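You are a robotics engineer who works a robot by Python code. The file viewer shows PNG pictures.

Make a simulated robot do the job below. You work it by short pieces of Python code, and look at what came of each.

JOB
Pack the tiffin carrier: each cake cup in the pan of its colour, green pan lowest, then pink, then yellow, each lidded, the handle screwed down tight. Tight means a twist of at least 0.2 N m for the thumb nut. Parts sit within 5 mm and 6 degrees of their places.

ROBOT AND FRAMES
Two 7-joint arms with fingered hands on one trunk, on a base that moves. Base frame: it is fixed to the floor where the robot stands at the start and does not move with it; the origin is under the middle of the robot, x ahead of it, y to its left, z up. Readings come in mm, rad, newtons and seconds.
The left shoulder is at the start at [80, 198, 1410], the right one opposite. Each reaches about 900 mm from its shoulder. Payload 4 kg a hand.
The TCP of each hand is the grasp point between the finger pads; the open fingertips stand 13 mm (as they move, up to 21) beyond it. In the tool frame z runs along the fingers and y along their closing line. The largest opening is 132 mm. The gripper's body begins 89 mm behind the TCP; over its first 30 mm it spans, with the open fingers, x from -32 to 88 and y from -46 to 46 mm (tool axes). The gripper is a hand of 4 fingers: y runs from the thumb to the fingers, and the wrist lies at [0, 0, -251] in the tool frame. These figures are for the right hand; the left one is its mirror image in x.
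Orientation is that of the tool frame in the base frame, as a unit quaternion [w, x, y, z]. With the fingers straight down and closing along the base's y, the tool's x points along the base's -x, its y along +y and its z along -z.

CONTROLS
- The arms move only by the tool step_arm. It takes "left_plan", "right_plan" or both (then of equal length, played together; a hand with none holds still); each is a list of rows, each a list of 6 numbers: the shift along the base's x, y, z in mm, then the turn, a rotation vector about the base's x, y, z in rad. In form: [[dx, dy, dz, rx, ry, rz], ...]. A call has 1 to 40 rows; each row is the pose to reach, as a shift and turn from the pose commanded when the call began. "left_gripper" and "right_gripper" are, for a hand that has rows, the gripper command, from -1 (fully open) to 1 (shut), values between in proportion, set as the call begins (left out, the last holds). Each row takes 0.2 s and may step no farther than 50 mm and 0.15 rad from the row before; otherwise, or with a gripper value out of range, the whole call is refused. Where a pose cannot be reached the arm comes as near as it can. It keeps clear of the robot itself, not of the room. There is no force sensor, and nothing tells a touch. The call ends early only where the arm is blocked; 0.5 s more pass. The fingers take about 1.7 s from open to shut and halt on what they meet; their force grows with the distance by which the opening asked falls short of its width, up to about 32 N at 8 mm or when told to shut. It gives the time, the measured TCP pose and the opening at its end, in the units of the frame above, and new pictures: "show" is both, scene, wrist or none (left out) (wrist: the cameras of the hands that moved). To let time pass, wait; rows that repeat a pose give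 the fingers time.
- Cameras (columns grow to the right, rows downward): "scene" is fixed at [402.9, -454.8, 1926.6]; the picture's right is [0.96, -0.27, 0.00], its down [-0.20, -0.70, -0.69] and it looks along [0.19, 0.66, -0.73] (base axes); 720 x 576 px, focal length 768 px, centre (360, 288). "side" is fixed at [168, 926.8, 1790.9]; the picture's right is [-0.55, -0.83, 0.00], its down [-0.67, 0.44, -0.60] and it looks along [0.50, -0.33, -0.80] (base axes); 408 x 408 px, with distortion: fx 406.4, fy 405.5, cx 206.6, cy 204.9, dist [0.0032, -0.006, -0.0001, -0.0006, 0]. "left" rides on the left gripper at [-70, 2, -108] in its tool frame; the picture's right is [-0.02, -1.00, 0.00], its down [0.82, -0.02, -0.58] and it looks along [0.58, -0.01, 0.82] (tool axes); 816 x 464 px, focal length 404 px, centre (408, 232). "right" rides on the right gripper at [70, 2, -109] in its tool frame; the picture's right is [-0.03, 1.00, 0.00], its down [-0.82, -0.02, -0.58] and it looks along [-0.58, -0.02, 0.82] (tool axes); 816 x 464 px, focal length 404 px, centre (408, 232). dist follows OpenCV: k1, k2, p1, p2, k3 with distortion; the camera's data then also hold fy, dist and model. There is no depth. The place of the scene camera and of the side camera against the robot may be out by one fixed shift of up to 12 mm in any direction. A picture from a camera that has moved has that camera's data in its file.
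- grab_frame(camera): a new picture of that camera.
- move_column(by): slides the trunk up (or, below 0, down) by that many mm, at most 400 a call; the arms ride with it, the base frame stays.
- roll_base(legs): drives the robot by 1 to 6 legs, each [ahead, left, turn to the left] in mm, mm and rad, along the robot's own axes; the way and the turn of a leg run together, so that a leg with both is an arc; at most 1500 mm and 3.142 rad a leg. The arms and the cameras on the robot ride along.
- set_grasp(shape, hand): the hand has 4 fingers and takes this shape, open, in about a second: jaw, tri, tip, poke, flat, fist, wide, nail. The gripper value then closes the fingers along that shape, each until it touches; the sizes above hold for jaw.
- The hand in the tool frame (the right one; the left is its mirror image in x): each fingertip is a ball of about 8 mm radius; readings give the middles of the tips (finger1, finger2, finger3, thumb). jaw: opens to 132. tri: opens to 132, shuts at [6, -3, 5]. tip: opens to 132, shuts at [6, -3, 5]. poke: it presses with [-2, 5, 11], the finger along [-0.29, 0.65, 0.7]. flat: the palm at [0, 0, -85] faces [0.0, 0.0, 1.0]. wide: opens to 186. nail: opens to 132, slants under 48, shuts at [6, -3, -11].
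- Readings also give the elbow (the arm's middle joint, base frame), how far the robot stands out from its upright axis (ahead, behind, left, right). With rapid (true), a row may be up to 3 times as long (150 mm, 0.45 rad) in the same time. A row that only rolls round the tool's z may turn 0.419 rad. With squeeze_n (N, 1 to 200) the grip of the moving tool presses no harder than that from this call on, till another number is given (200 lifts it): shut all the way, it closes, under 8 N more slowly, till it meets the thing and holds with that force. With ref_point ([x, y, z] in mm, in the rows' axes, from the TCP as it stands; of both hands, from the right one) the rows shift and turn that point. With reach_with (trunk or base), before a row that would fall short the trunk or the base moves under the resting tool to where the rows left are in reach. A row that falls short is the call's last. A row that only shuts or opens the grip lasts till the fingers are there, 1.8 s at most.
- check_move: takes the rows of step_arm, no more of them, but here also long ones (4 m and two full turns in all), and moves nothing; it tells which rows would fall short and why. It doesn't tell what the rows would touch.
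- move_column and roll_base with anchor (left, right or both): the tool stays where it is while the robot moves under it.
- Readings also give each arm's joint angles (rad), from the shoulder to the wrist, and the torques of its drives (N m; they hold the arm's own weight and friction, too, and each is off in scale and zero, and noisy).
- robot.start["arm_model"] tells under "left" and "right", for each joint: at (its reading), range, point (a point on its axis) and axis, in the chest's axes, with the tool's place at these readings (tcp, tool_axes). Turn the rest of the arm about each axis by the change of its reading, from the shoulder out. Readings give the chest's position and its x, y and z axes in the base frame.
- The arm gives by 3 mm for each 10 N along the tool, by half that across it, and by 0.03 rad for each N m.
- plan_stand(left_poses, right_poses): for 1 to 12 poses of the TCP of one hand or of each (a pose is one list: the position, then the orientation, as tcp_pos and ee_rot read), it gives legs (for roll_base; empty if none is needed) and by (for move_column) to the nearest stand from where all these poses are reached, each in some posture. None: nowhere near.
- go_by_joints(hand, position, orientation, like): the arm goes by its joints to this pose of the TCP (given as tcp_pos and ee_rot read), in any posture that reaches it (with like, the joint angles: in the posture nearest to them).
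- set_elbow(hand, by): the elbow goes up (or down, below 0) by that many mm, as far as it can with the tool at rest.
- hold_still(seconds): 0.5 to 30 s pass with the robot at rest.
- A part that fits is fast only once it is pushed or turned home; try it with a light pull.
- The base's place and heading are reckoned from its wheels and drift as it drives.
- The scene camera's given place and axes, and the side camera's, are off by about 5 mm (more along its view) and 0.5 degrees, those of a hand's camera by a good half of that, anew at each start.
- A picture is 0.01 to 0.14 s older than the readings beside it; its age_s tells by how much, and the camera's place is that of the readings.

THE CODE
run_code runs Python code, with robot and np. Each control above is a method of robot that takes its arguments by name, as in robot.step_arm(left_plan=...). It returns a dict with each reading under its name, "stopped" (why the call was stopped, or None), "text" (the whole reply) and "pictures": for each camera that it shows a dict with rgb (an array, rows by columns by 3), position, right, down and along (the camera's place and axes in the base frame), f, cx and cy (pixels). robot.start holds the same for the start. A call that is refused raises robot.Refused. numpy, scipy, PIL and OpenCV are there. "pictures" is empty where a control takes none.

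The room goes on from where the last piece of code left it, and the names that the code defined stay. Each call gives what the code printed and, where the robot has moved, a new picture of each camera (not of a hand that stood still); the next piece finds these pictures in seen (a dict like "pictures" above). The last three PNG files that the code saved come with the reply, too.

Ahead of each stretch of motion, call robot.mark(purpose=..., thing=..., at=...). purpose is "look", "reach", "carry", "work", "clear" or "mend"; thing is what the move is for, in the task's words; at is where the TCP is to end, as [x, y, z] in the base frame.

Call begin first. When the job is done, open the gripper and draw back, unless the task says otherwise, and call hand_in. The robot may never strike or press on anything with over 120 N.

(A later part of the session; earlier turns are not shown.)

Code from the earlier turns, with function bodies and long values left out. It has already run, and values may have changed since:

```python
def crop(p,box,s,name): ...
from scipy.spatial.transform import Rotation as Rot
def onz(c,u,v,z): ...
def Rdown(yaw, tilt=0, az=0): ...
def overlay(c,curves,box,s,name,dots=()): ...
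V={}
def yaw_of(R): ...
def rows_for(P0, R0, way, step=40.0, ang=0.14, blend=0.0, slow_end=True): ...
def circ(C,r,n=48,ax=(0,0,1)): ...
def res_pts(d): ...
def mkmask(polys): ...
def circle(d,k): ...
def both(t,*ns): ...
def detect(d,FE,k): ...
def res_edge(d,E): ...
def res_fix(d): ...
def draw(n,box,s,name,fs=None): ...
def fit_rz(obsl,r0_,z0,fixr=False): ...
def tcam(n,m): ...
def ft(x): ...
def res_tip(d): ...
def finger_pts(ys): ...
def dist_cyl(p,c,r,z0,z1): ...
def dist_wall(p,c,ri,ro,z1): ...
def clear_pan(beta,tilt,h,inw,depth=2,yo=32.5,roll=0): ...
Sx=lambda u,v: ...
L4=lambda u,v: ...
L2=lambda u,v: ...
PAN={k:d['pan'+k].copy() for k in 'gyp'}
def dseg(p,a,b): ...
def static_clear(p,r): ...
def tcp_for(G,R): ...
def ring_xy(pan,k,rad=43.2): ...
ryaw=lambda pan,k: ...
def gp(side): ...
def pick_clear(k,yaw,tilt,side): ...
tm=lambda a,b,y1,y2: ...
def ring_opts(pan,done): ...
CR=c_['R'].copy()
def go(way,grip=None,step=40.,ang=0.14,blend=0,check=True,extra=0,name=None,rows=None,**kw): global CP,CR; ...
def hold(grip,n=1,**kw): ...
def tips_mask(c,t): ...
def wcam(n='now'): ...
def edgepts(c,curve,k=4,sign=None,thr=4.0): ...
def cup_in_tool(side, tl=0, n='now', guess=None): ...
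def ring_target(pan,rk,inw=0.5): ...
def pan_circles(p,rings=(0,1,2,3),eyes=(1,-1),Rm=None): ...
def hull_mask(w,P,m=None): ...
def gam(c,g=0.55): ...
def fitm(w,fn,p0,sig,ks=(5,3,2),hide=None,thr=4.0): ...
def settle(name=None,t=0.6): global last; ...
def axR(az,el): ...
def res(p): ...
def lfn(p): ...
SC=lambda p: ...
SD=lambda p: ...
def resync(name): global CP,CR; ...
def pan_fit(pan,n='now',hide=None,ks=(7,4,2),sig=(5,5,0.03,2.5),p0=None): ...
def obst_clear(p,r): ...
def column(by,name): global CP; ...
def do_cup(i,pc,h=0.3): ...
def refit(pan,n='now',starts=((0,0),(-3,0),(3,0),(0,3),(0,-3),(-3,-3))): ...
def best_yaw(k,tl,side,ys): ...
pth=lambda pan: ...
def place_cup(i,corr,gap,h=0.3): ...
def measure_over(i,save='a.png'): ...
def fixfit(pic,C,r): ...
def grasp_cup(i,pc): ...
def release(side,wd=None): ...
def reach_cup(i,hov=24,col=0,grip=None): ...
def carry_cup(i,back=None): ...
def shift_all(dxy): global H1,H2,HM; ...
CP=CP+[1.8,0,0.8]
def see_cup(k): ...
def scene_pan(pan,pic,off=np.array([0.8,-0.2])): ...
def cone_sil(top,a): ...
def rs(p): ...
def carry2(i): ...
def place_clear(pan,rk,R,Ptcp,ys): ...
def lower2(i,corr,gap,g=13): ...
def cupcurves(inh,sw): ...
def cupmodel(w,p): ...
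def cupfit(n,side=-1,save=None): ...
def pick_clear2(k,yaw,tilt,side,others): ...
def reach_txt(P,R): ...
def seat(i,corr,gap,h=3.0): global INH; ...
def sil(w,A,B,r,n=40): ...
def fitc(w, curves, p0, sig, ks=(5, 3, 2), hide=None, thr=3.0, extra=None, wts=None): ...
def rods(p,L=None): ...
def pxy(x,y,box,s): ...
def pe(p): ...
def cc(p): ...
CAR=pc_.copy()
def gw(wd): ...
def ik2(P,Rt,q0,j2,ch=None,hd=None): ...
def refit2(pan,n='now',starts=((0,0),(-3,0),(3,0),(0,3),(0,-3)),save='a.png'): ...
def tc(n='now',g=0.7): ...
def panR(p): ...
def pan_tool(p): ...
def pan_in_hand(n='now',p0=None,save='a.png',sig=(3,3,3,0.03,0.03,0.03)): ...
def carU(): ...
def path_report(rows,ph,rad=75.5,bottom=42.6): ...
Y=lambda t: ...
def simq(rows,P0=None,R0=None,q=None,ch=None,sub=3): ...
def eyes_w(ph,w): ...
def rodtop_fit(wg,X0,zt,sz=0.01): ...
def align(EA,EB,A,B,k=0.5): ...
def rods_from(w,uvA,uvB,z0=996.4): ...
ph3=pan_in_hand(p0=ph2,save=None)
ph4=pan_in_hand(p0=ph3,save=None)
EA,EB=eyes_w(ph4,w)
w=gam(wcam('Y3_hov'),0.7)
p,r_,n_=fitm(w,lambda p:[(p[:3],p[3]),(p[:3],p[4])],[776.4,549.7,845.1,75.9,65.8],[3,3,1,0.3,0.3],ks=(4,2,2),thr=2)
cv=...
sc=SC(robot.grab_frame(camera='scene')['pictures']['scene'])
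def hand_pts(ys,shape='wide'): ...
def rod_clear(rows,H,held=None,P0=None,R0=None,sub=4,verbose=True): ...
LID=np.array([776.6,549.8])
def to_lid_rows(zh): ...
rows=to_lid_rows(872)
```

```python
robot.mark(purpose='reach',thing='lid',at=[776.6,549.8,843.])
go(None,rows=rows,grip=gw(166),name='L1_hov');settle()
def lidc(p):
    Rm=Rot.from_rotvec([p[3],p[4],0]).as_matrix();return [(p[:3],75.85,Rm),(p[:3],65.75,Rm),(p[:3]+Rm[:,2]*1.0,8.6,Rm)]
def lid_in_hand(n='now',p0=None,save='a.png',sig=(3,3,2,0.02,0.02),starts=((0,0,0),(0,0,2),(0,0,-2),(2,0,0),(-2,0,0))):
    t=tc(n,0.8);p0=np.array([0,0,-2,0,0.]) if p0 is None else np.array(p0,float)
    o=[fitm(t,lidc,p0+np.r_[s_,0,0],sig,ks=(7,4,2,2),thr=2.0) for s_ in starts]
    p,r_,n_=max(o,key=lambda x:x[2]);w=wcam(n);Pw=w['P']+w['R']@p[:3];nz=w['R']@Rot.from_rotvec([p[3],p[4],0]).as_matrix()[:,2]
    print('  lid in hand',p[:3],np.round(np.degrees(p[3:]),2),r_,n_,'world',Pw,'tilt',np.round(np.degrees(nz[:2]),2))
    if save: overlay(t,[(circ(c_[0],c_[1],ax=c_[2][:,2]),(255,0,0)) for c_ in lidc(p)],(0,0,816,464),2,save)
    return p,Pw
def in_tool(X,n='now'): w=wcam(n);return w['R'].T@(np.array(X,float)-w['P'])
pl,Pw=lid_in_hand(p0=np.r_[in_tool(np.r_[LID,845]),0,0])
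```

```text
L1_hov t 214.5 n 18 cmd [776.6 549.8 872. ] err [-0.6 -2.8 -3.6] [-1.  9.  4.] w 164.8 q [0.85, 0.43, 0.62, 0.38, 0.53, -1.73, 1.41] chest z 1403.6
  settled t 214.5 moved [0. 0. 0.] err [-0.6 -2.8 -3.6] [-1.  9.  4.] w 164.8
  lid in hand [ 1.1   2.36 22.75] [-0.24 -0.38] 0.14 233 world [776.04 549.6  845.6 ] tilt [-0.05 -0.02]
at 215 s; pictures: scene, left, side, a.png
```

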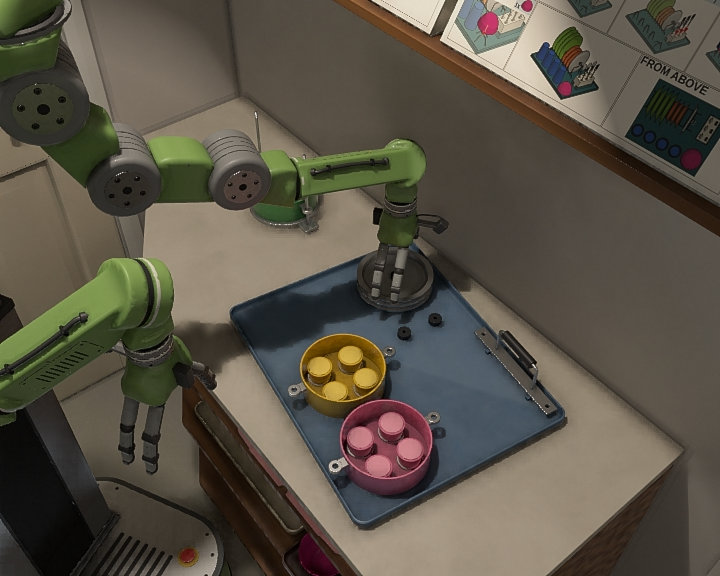

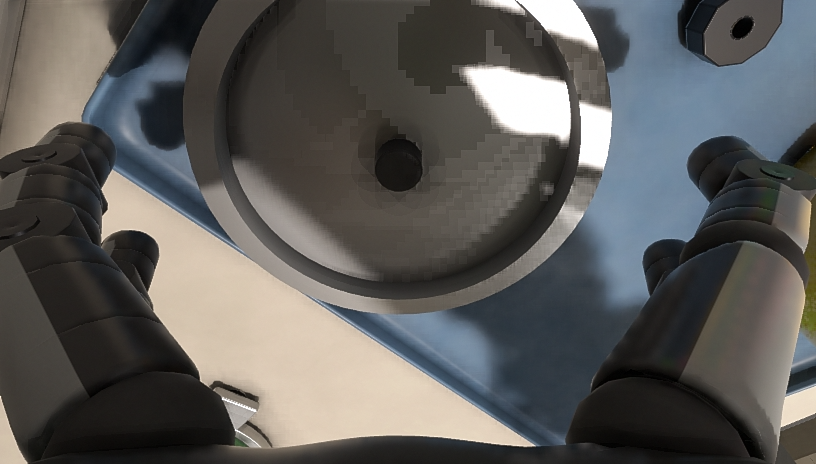

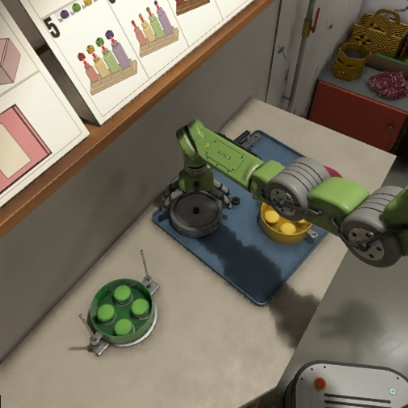

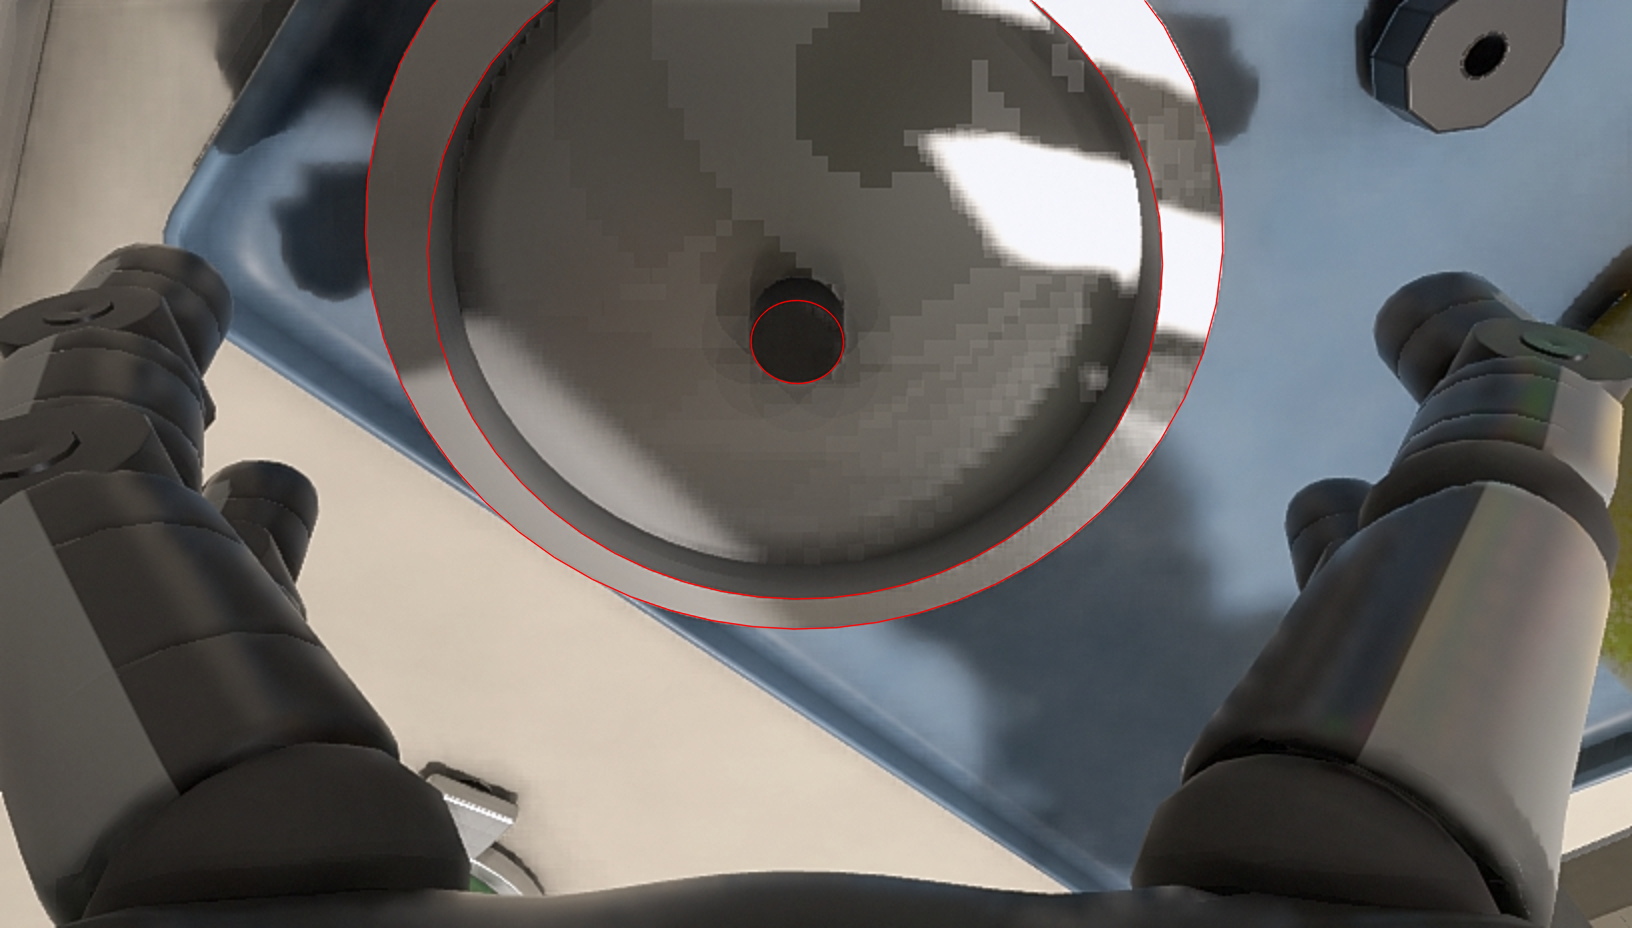

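```python
def to_lid(Pw,name,dep=4.0):
    err=V['now']['P0']-CP;T=np.r_[Pw[:2],Pw[2]-dep]-0.55*err
    go([(np.r_[T[:2],CP[2]-10],CR),(T,CR)],step=16,name=name);settle()
    return lid_in_hand(p0=np.r_[in_tool(Pw),0,0],save=None)
pl,Pw=to_lid(Pw,'L1_at')
if -6.5<pl[2]<-2 and np.linalg.norm(pl[:2])<3:
    hold(gw(132),squeeze_n=12,name='L1_grip');settle();print(V['now']['tips']);pl,Pw=lid_in_hand(p0=pl)
```

```text
L1_at t 215.6 n 3 cmd [776.4 551.1 843.6] err [-0.1 -0.8 -2.4] [-0.  1.  1.] w 164.8 q [0.86, 0.5, 0.5, 0.36, 0.48, -1.62, 1.35] chest z 1403.4
  settled t 215.6 moved [0. 0. 0.] err [-0.1 -0.8 -2.4] [-0.  1.  1.] w 164.8
  lid in hand [-0.25 -0.63 -3.42] [-0.11 -0.1 ] 0.13 216 world [776.22 549.66 844.64] tilt [0.08 0.04]
L1_grip t 216.8 n 1 cmd [776.4 551.1 843.6] err [ 0.7 -0.7 -1.8] [-1.  1.  1.] w 147.6 q [0.86, 0.51, 0.49, 0.36, 0.48, -1.62, 1.35] chest z 1403.7
  settled t 216.8 moved [0. 0. 0.] err [ 0.7 -0.7 -1.8] [-1.  1.  1.] w 147.6
[[-17.9  78.4   2. ]
 [ 18.2  79.    1.8]
 [ 17.9 -80.4   1.2]
 [-18.5 -80.2   0.9]]
  lid in hand [-0.27 -0.68 -2.82] [-0.04 -0.12] 0.11 196 world [777.02 549.66 844.65] tilt [ 0.07 -0.07]
at 217 s; pictures: scene, left, side, a.png
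```

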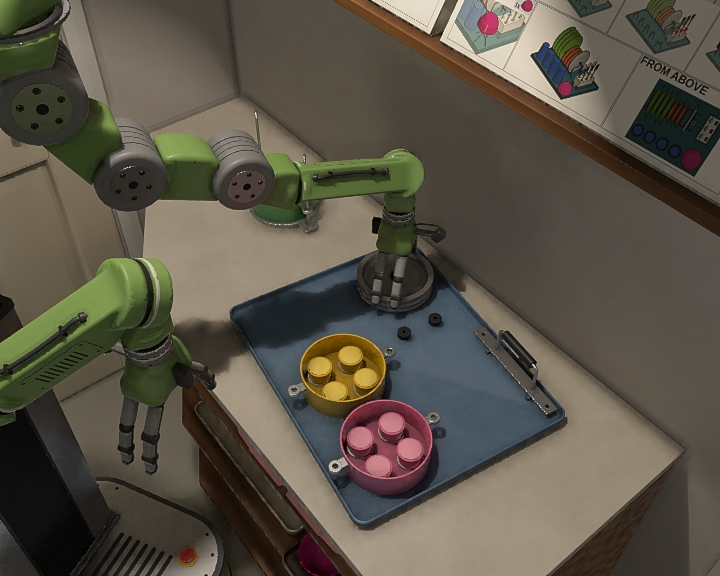

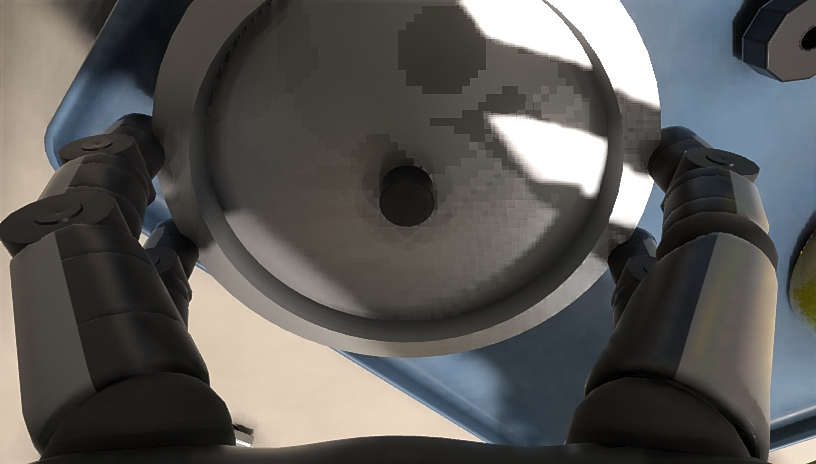

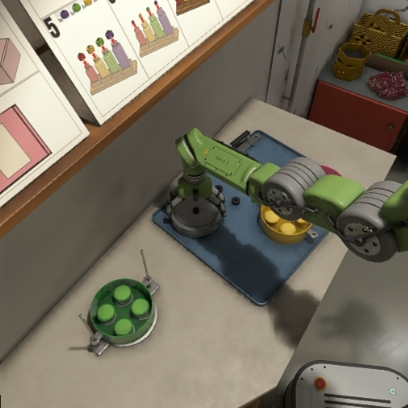

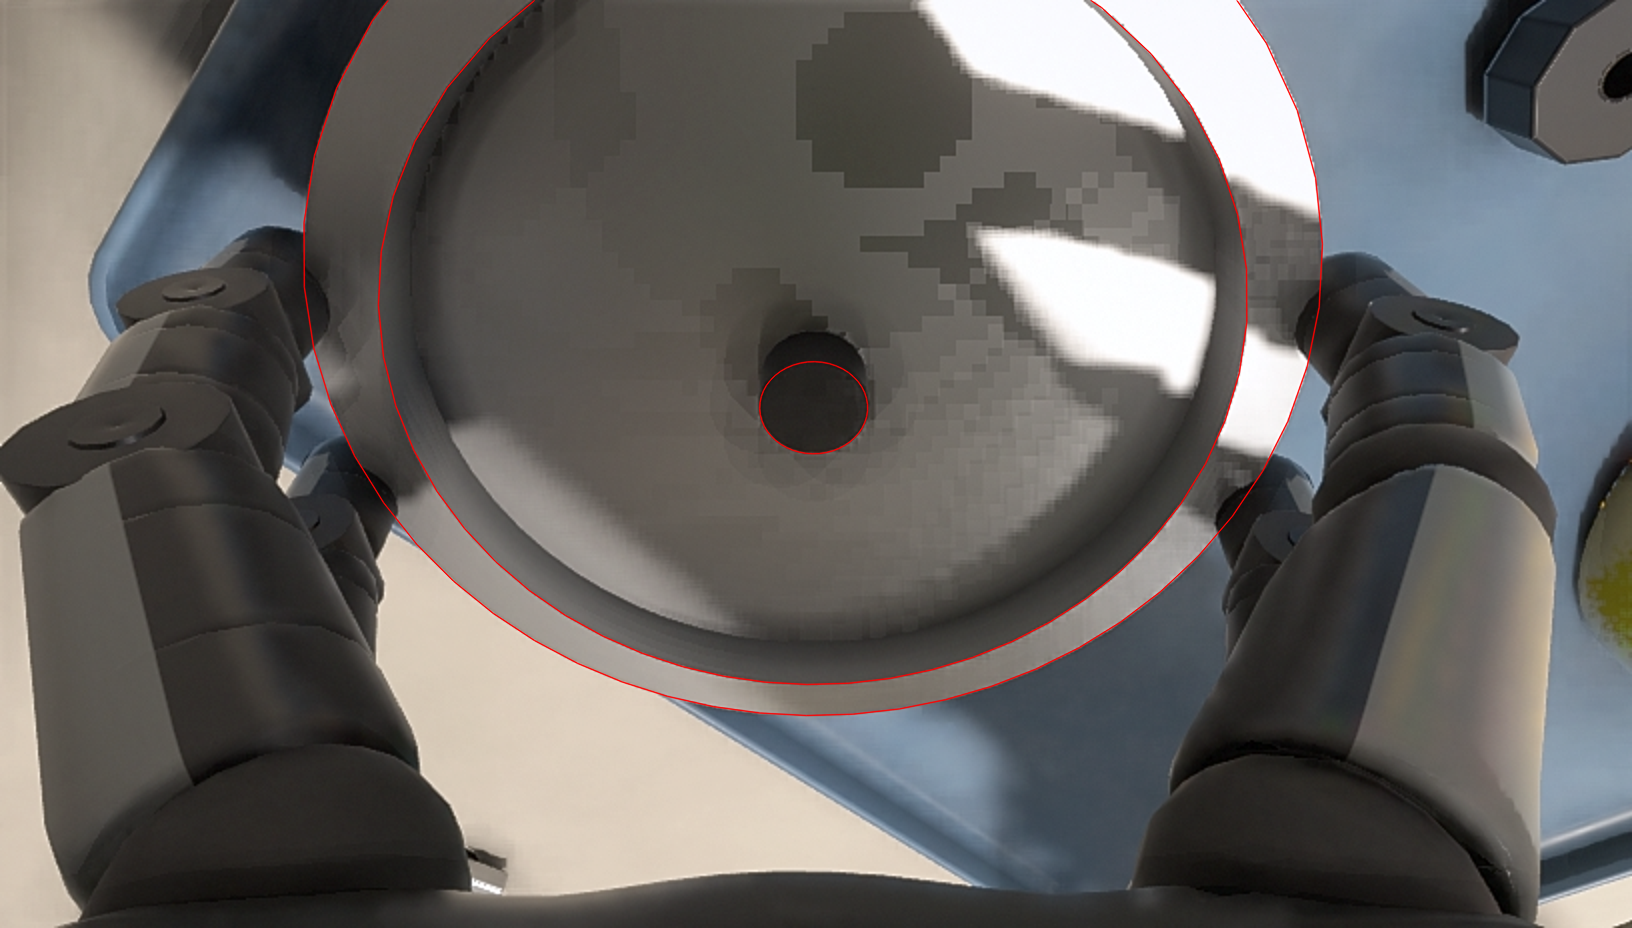

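```python
robot.mark(purpose='carry',thing='lid',at=[621.7,866.7,862.])
go([(CP+[0,0,14],CR),(CP+[-3,6,36],CR)],blend=4,step=16,name='L1_lift');settle();pl,Pw=lid_in_hand(p0=pl,save=None)
sc=SC(robot.grab_frame(camera='scene')['pictures']['scene']);crop(gam(sc,0.8),(340,225,450,325),8,'b.png')
def disc_pts(r,zs,rad=1.): return np.array([[r*np.cos(a),r*np.sin(a),z,rad] for a in np.radians(np.arange(0,360,4)) for z in zs]+[[x,y,max(zs),rad] for x in np.arange(-60,61,6) for y in np.arange(-60,61,6) if np.hypot(x,y)<r])
def lid_carry_rows(T,zh):
    C=CP[:2];L=lambda t:C+t*(T-C)
    way=[(np.r_[L(0.08),CP[2]+50],CR),(np.r_[L(0.42),1020],CR),(np.r_[L(0.92),1024],CR),(np.r_[T,1006],CR),(np.r_[T,zh],CR)]
    return rows_for(CP,CR,way,step=34,ang=0.14,blend=9)
T=np.array([621.7,866.7])-(CR@pl[:3])[:2]
rows=lid_carry_rows(T,885);rod_clear(rows,hand_pts([79.5]*4),disc_pts(75,(-2,0,10)));print(simq(rows)[::2]);print(robot.check_move(left_plan=rows)['text'][:200]);print(np.round(CP+np.array(rows)[:,:3]))
```

```text
L1_lift t 218.2 n 4 cmd [773.4 557.1 879.6] err [ 0.2 -0.5 -1.3] [-2.  3.  1.] w 147.2 q [0.87, 0.4, 0.68, 0.39, 0.55, -1.76, 1.4] chest z 1401.5
  settled t 218.2 moved [0. 0. 0.] err [ 0.2 -0.5 -1.3] [-2.  3.  1.] w 147.2
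  lid in hand [-0.37 -0.56 -2.2 ] [-0.15 -0.04] 0.14 195 world [773.6  555.91 880.55] tilt [-0.04  0.  ]
  rod clearance [162, 146, 121, 95, 69, 43, 19, 14, 14, 15, 16, 13, 6, 14, 14, 14, 14]
[[ 0.89  0.35  0.76  0.41  0.58 -1.83  1.42]
 [ 0.96  0.24  0.96  0.44  0.67 -2.02  1.43]
 [ 1.06  0.18  1.1   0.45  0.75 -2.16  1.41]
 [ 1.17  0.17  1.18  0.44  0.82 -2.26  1.37]
 [ 1.3   0.21  1.15  0.45  0.82 -2.27  1.25]
 [ 1.43  0.29  1.07  0.45  0.81 -2.26  1.11]
 [ 1.53  0.39  0.9   0.45  0.75 -2.16  0.95]
 [ 1.53  0.42  0.71  0.47  0.64 -1.95  0.84]
 [ 1.53  0.48  0.55  0.45  0.56 -1.79  0.76]]
every row is in reach
left fingertips at the last pose, as now bent (base frame): [[678.0, 925.0, 882.0], [648.0, 944.0, 882.0], [565.0, 809.0, 883.0], [596.0, 790.0, 883.0]]
[[ 769.  566.  897.]
 [ 762.  580.  926.]
 [ 751.  603.  947.]
 [ 740.  626.  968.]
 [ 728.  650.  988.]
 [ 717.  673. 1008.]
 [ 704.  700. 1020.]
 [ 689.  730. 1021.]
 [ 675.  759. 1022.]
 [ 660.  789. 1023.]
 [ 646.  819. 1023.]
 [ 631.  848. 1020.]
 [ 622.  867.  997.]
 [ 622.  867.  964.]
 [ 622.  867.  931.]
 [ 622.  867.  898.]
 [ 622.  867.  885.]]
at 218 s; pictures: scene, left, side, b.png
```

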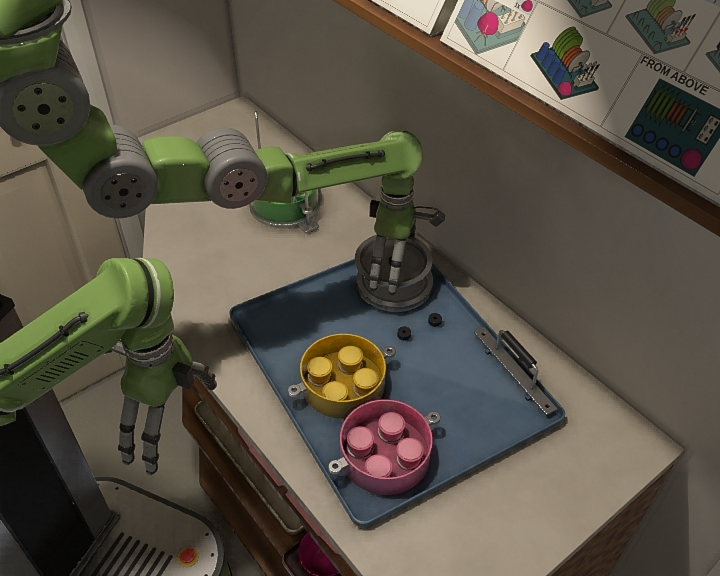

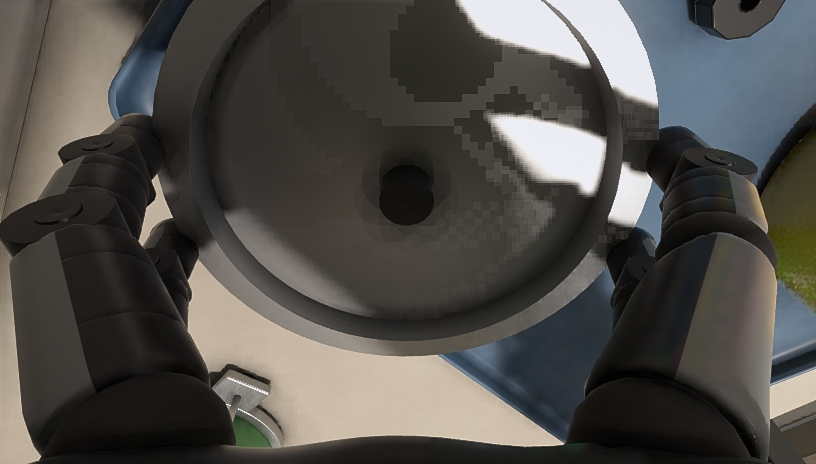

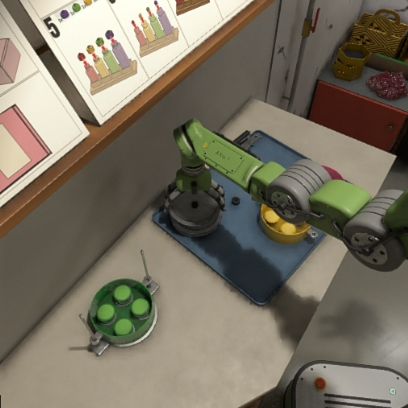

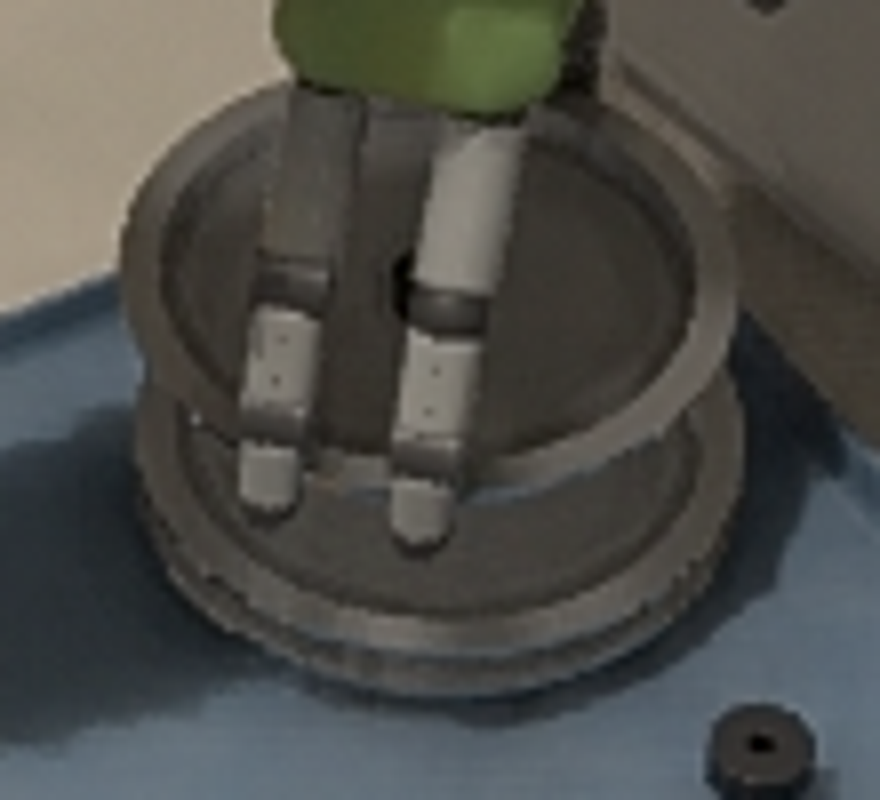

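```python
def chain(segs,P0=None,R0=None):
    # segs: list of (way,kwargs); rows of all, relative to the start
    P0=CP if P0 is None else P0;R0=CR if R0 is None else R0;P,R=P0,R0;out=[]
    for way,kw in segs:
        for r_ in rows_for(P,R,way,**kw):
            out.append([float(v) for v in np.r_[P+r_[:3]-P0,Rot.from_matrix(Rot.from_rotvec(r_[3:]).as_matrix()@R@R0.T).as_rotvec()]])
        P,R=way[-1]
    return out
def lid_carry_rows(T,zh,first=None):
    C=CP[:2];L=lambda t:C+t*(T-C)
    way=([first] if first else [])+[(np.r_[L(0.1),CP[2]+(80 if first else 50)],CR),(np.r_[L(0.42),1022],CR),(np.r_[L(0.9),1025],CR),(np.r_[T,1018],CR)]
    return chain([(way,dict(step=34,blend=9)),([(np.r_[T,zh],CR)],dict(step=32))])
rows=lid_carry_rows(T,880);m=rod_clear(rows,hand_pts([79.5]*4),disc_pts(75,(-2,0,10)));assert m>=11
go(None,rows=rows,name='L1_over');settle();pl,Pw=lid_in_hand(p0=pl,save=None);w=wcam()
A,B=rods(CAR);cv=[(c_,(255,0,0)) for X in(A,B) for c_ in sil(w,np.r_[X,850],np.r_[X,950],2.94)]+[(circ(np.r_[621.7,866.7,862.7],75),(0,255,0))]
overlay(gam(w,0.8),cv,(0,0,816,464),2,'a.png')
```

```text
rod clearance [161, 141, 117, 91, 65, 40, 18, 15, 16, 17, 17, 14, 15, 14, 14, 14, 14, 14, 14]
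L1_over t 222.6 n 19 cmd [621.7 867.4 880. ] err [ 0.1  1.2 -0.5] [-1.  1.  1.] w 146.5 q [1.52, 0.51, 0.53, 0.43, 0.55, -1.77, 0.75] chest z 1400.0
  settled t 222.6 moved [0. 0. 0.] err [ 0.1  1.2 -0.5] [-1.  1.  1.] w 146.5
  lid in hand [-0.4   0.1  -2.08] [-0.32 -0.44] 0.16 203 world [622.18 868.4  881.61] tilt [0.49 0.01]
at 223 s; pictures: scene, left, side, a.png
```

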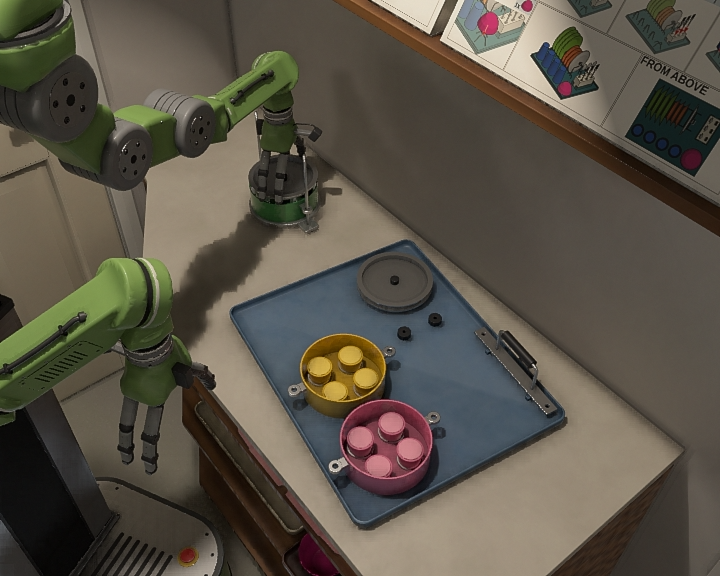

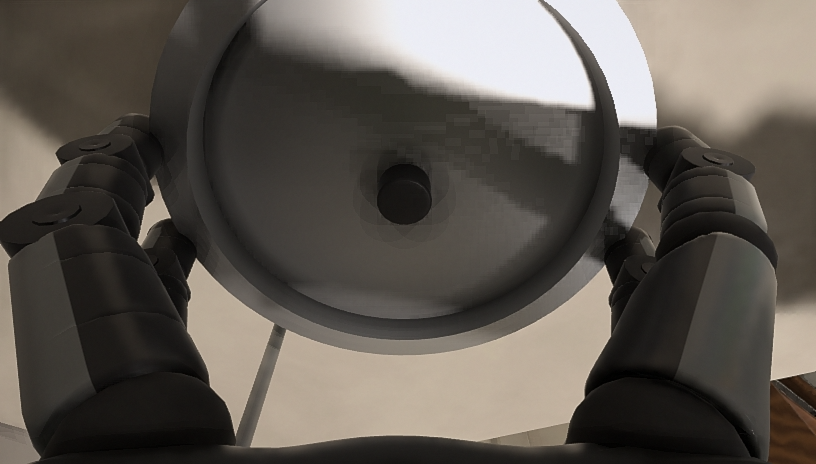

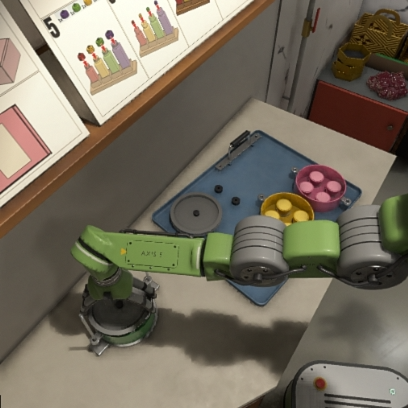

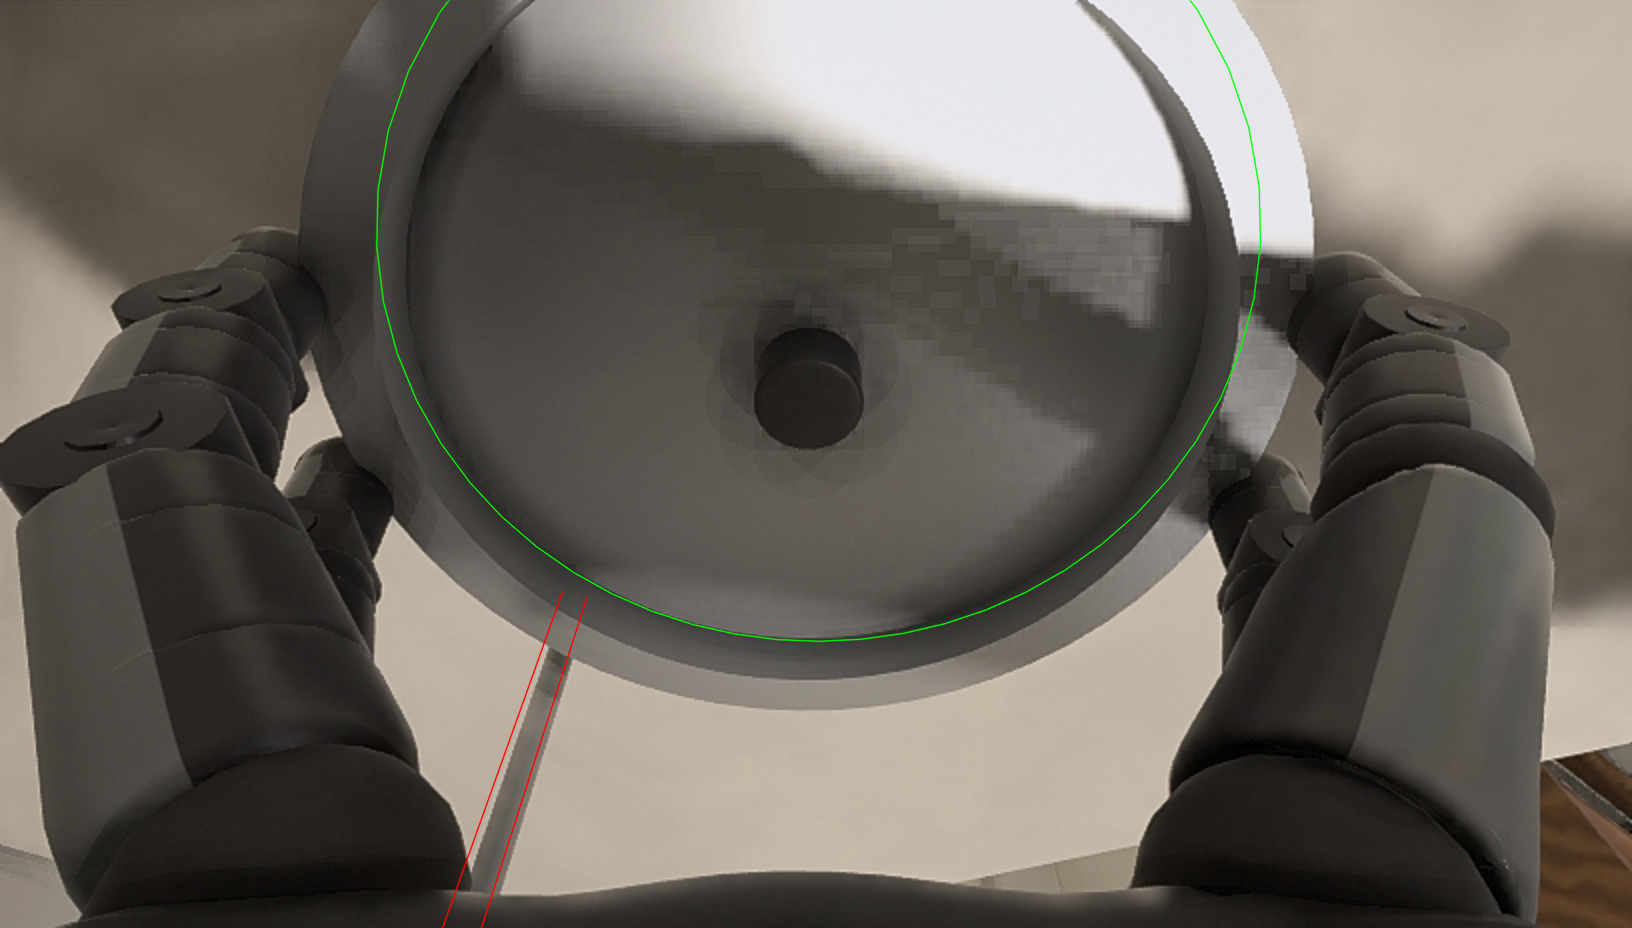

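```python
def seat_lid(C,ztop,Pw,name):
    err=V['now']['P0']-CP;dxy=np.array(C)-Pw[:2]+0.5*err[:2];dz=ztop-Pw[2]+0.5*err[2];print(dxy,dz)
    rows=[[float(v) for v in np.r_[dxy*a,z,0,0,0]] for a,z in((1,-2),(1,-6),(1,dz+5),(1,dz))]
    go(None,rows=rows,name=name);settle()
seat_lid((621.2,865.9),864.8,Pw,'L1_in');pl,Pw=lid_in_hand(p0=pl,save=None);print(V['now']['tq']-V['L1_over']['tq'])
sc=SC(robot.grab_frame(camera='scene')['pictures']['scene']);crop(gam(sc,0.8),(235,150,335,245),8,'b.png')
```

```text
[-0.93 -1.93] -17.045082304235223
L1_in t 223.8 n 4 cmd [620.7 865.4 863. ] err [0.7 0.9 0. ] [-2.  2.  1.] w 148.3 q [1.52, 0.53, 0.48, 0.42, 0.52, -1.72, 0.73] chest z 1400.0
  settled t 223.8 moved [0. 0. 0.] err [0.7 0.9 0. ] [-2.  2.  1.] w 148.3
  lid in hand [-0.51  0.31 -2.68] [-0.21 -0.19] 0.15 195 world [622.05 866.4  865.68] tilt [ 0.15 -0.04]
[ 0.06 -1.09 -1.23 -1.29  0.03  0.15 -0.06]
at 224 s; pictures: scene, left, side, b.png
```

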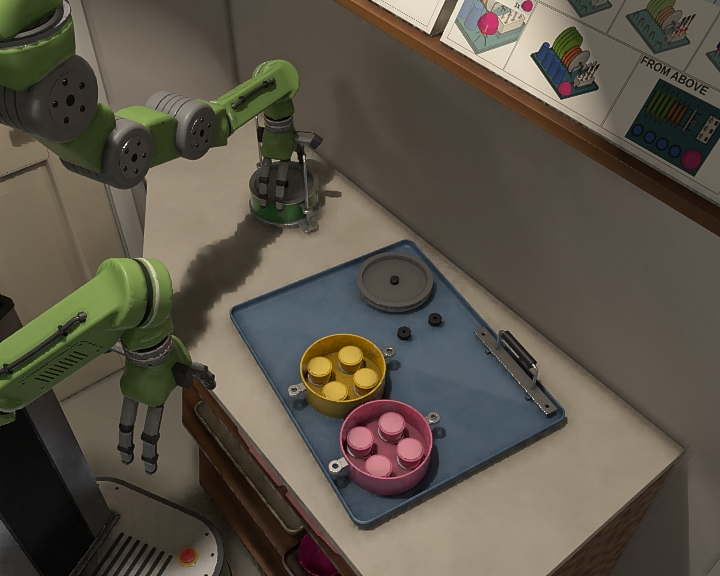

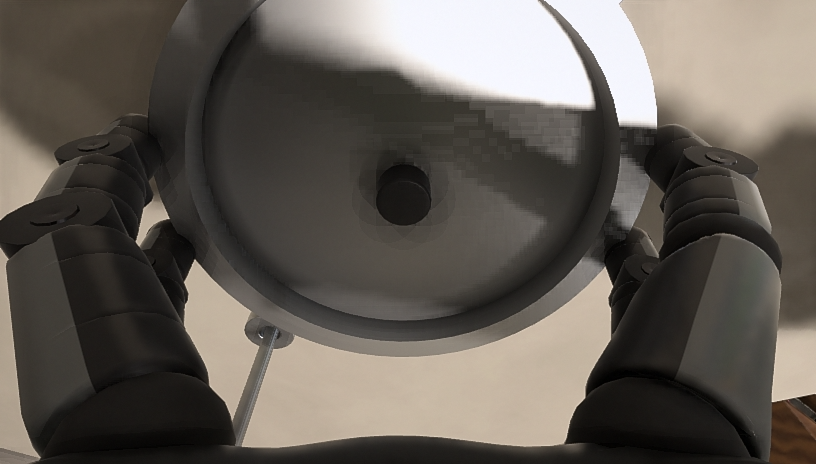

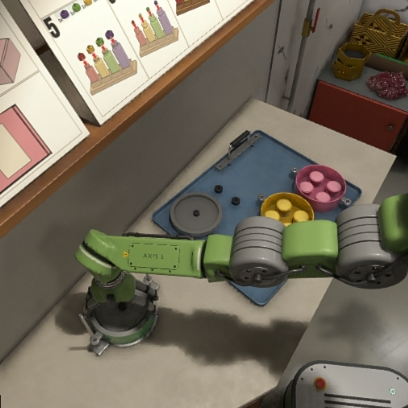

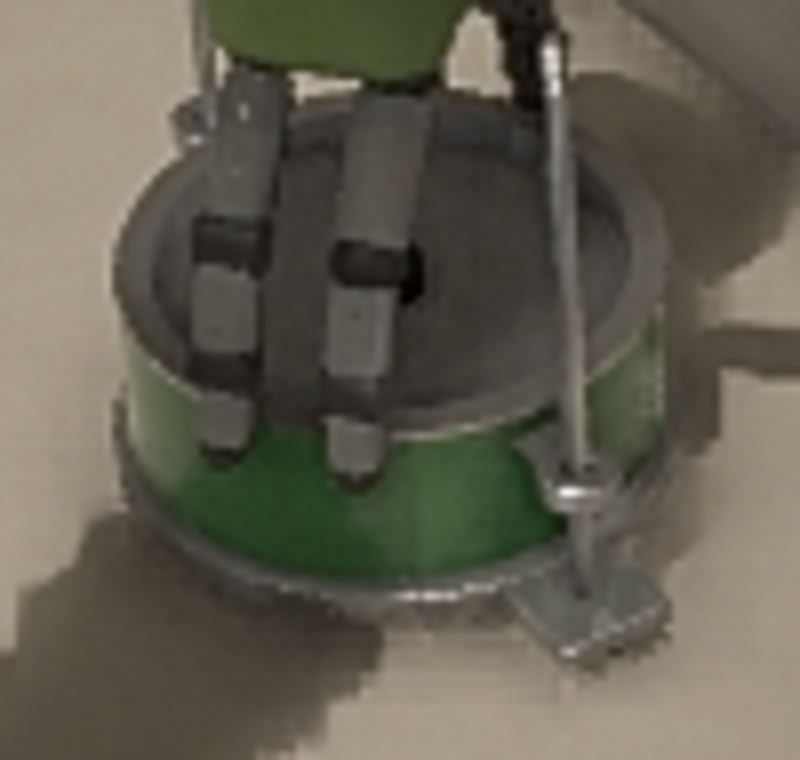

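```python
robot.mark(purpose='clear',thing='lid',at=list(CP+[0,0,150]))
hold(gw(166),name='L1_rel');settle();print(V['now']['tips'][:,1]);pl,Pw=lid_in_hand(p0=pl,save=None);LID1=Pw.copy()
def to_pan_rows(pan,zh=885):
    T=PAN[pan][:2];y1=np.degrees(PAN[pan][2])+122;y0=yaw_of(CR);Y=lambda t:Rdown(y0+t*(y1-y0));C=CP[:2]
    way=[(np.r_[C,max(985,CP[2]+10)],CR),(np.r_[C+[6,-22],1015],CR),(np.array([660,770,1018.]),Y(0.1)),(np.array([695,650,1005.]),Y(0.3)),(np.array([700,T[1]+130,935.]),Y(0.8)),(np.r_[T+[5,14],zh+18],Y(1)),(np.r_[T,zh],Y(1))]
    return rows_for(CP,CR,way,step=46,blend=12)
PAN['p'][:2]+=[0.6,-0.6];PAN['y'][:2]+=[0.6,-0.6]
rows=to_pan_rows('p');rod_clear(rows,hand_pts([91]*4));print(simq(rows)[::2]);print(robot.check_move(left_plan=rows)['text'][:200])
```

```text
L1_rel t 225.3 n 1 cmd [620.7 865.4 863. ] err [ 1.   0.  -0.3] [-2.  2.  1.] w 168.1 q [1.52, 0.53, 0.48, 0.42, 0.52, -1.72, 0.73] chest z 1400.0
  settled t 225.3 moved [0. 0. 0.] err [ 1.   0.  -0.3] [-2.  2.  1.] w 168.1
[ 90.4  91.  -90.3 -90.1]
  lid in hand [-0.39  0.25 -3.76] [-0.2  -0.17] 0.19 219 world [622.22 865.49 866.38] tilt [ 0.12 -0.04]
  rod clearance [40, 41, 41, 47, 56, 71, 55, 56, 72, 102, 137, 177, 218, 261, 304, 348, 389, 426, 463, 494]
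[[ 1.52  0.47  0.59  0.44  0.57 -1.82  0.78]
 [ 1.52  0.39  0.88  0.44  0.72 -2.11  0.93]
 [ 1.39  0.23  1.13  0.44  0.81 -2.26  1.14]
 [ 1.22  0.09  1.25  0.47  0.82 -2.27  1.29]
 [ 1.04 -0.02  1.32  0.5   0.81 -2.25  1.42]
 [ 0.85 -0.14  1.36  0.54  0.78 -2.21  1.55]
 [ 0.66 -0.15  1.34  0.53  0.74 -2.14  1.68]
 [ 0.47 -0.07  1.26  0.48  0.69 -2.06  1.79]
 [ 0.28  0.    1.17  0.44  0.65 -1.97  1.9 ]
 [ 0.1   0.06  1.08  0.4   0.6  -1.88  2.  ]]
every row is in reach
left fingertips at the last pose, as now bent (base frame): [[718.0, 239.0, 890.0], [692.0, 264.0, 890.0], [566.0, 135.0, 889.0], [592.0, 109.0, 890.0]]
at 225 s; pictures: scene, left, side
```

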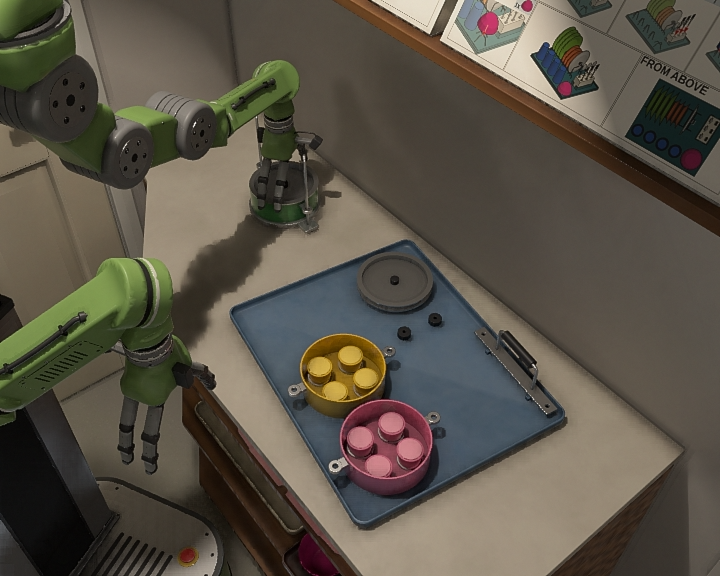

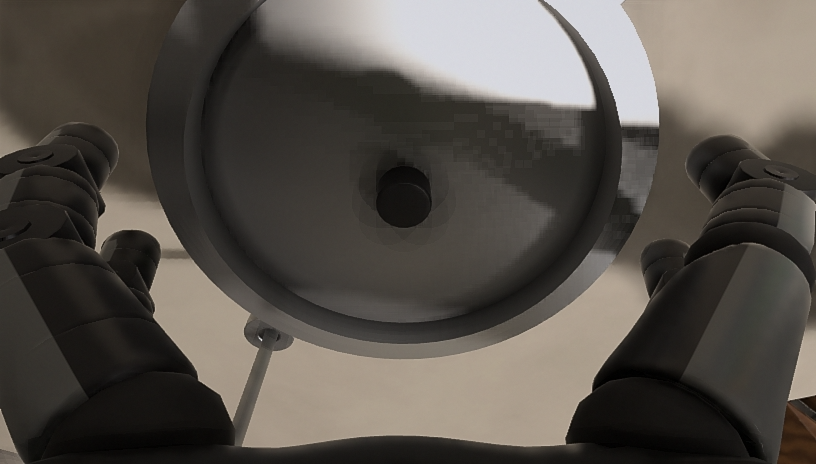

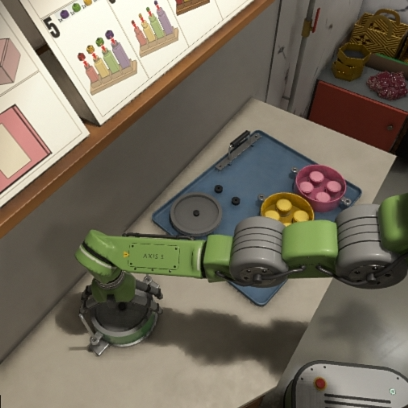

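```python
robot.mark(purpose='reach',thing='pink pan',at=[float(PAN['p'][0]),float(PAN['p'][1]),847.])
go(None,rows=rows,name='p_hov');settle();pp=refit2('p')
```

```text
p_hov t 229.8 n 20 cmd [641.1 186.4 885. ] err [-1.1 -0.4  2.9] [-4. -3.  4.] w 167.7 q [0.08, 0.04, 1.11, 0.38, 0.58, -1.85, 2.01] chest z 1391.8
  settled t 229.8 moved [0. 0. 0.] err [-1.1 -0.4  2.9] [-4. -3.  4.] w 167.7
pan p [641.92 186.37] [ 0.79 -0.07] 13.57 -0.4 0.24 274
at 230 s; pictures: scene, left, side, a.png
```

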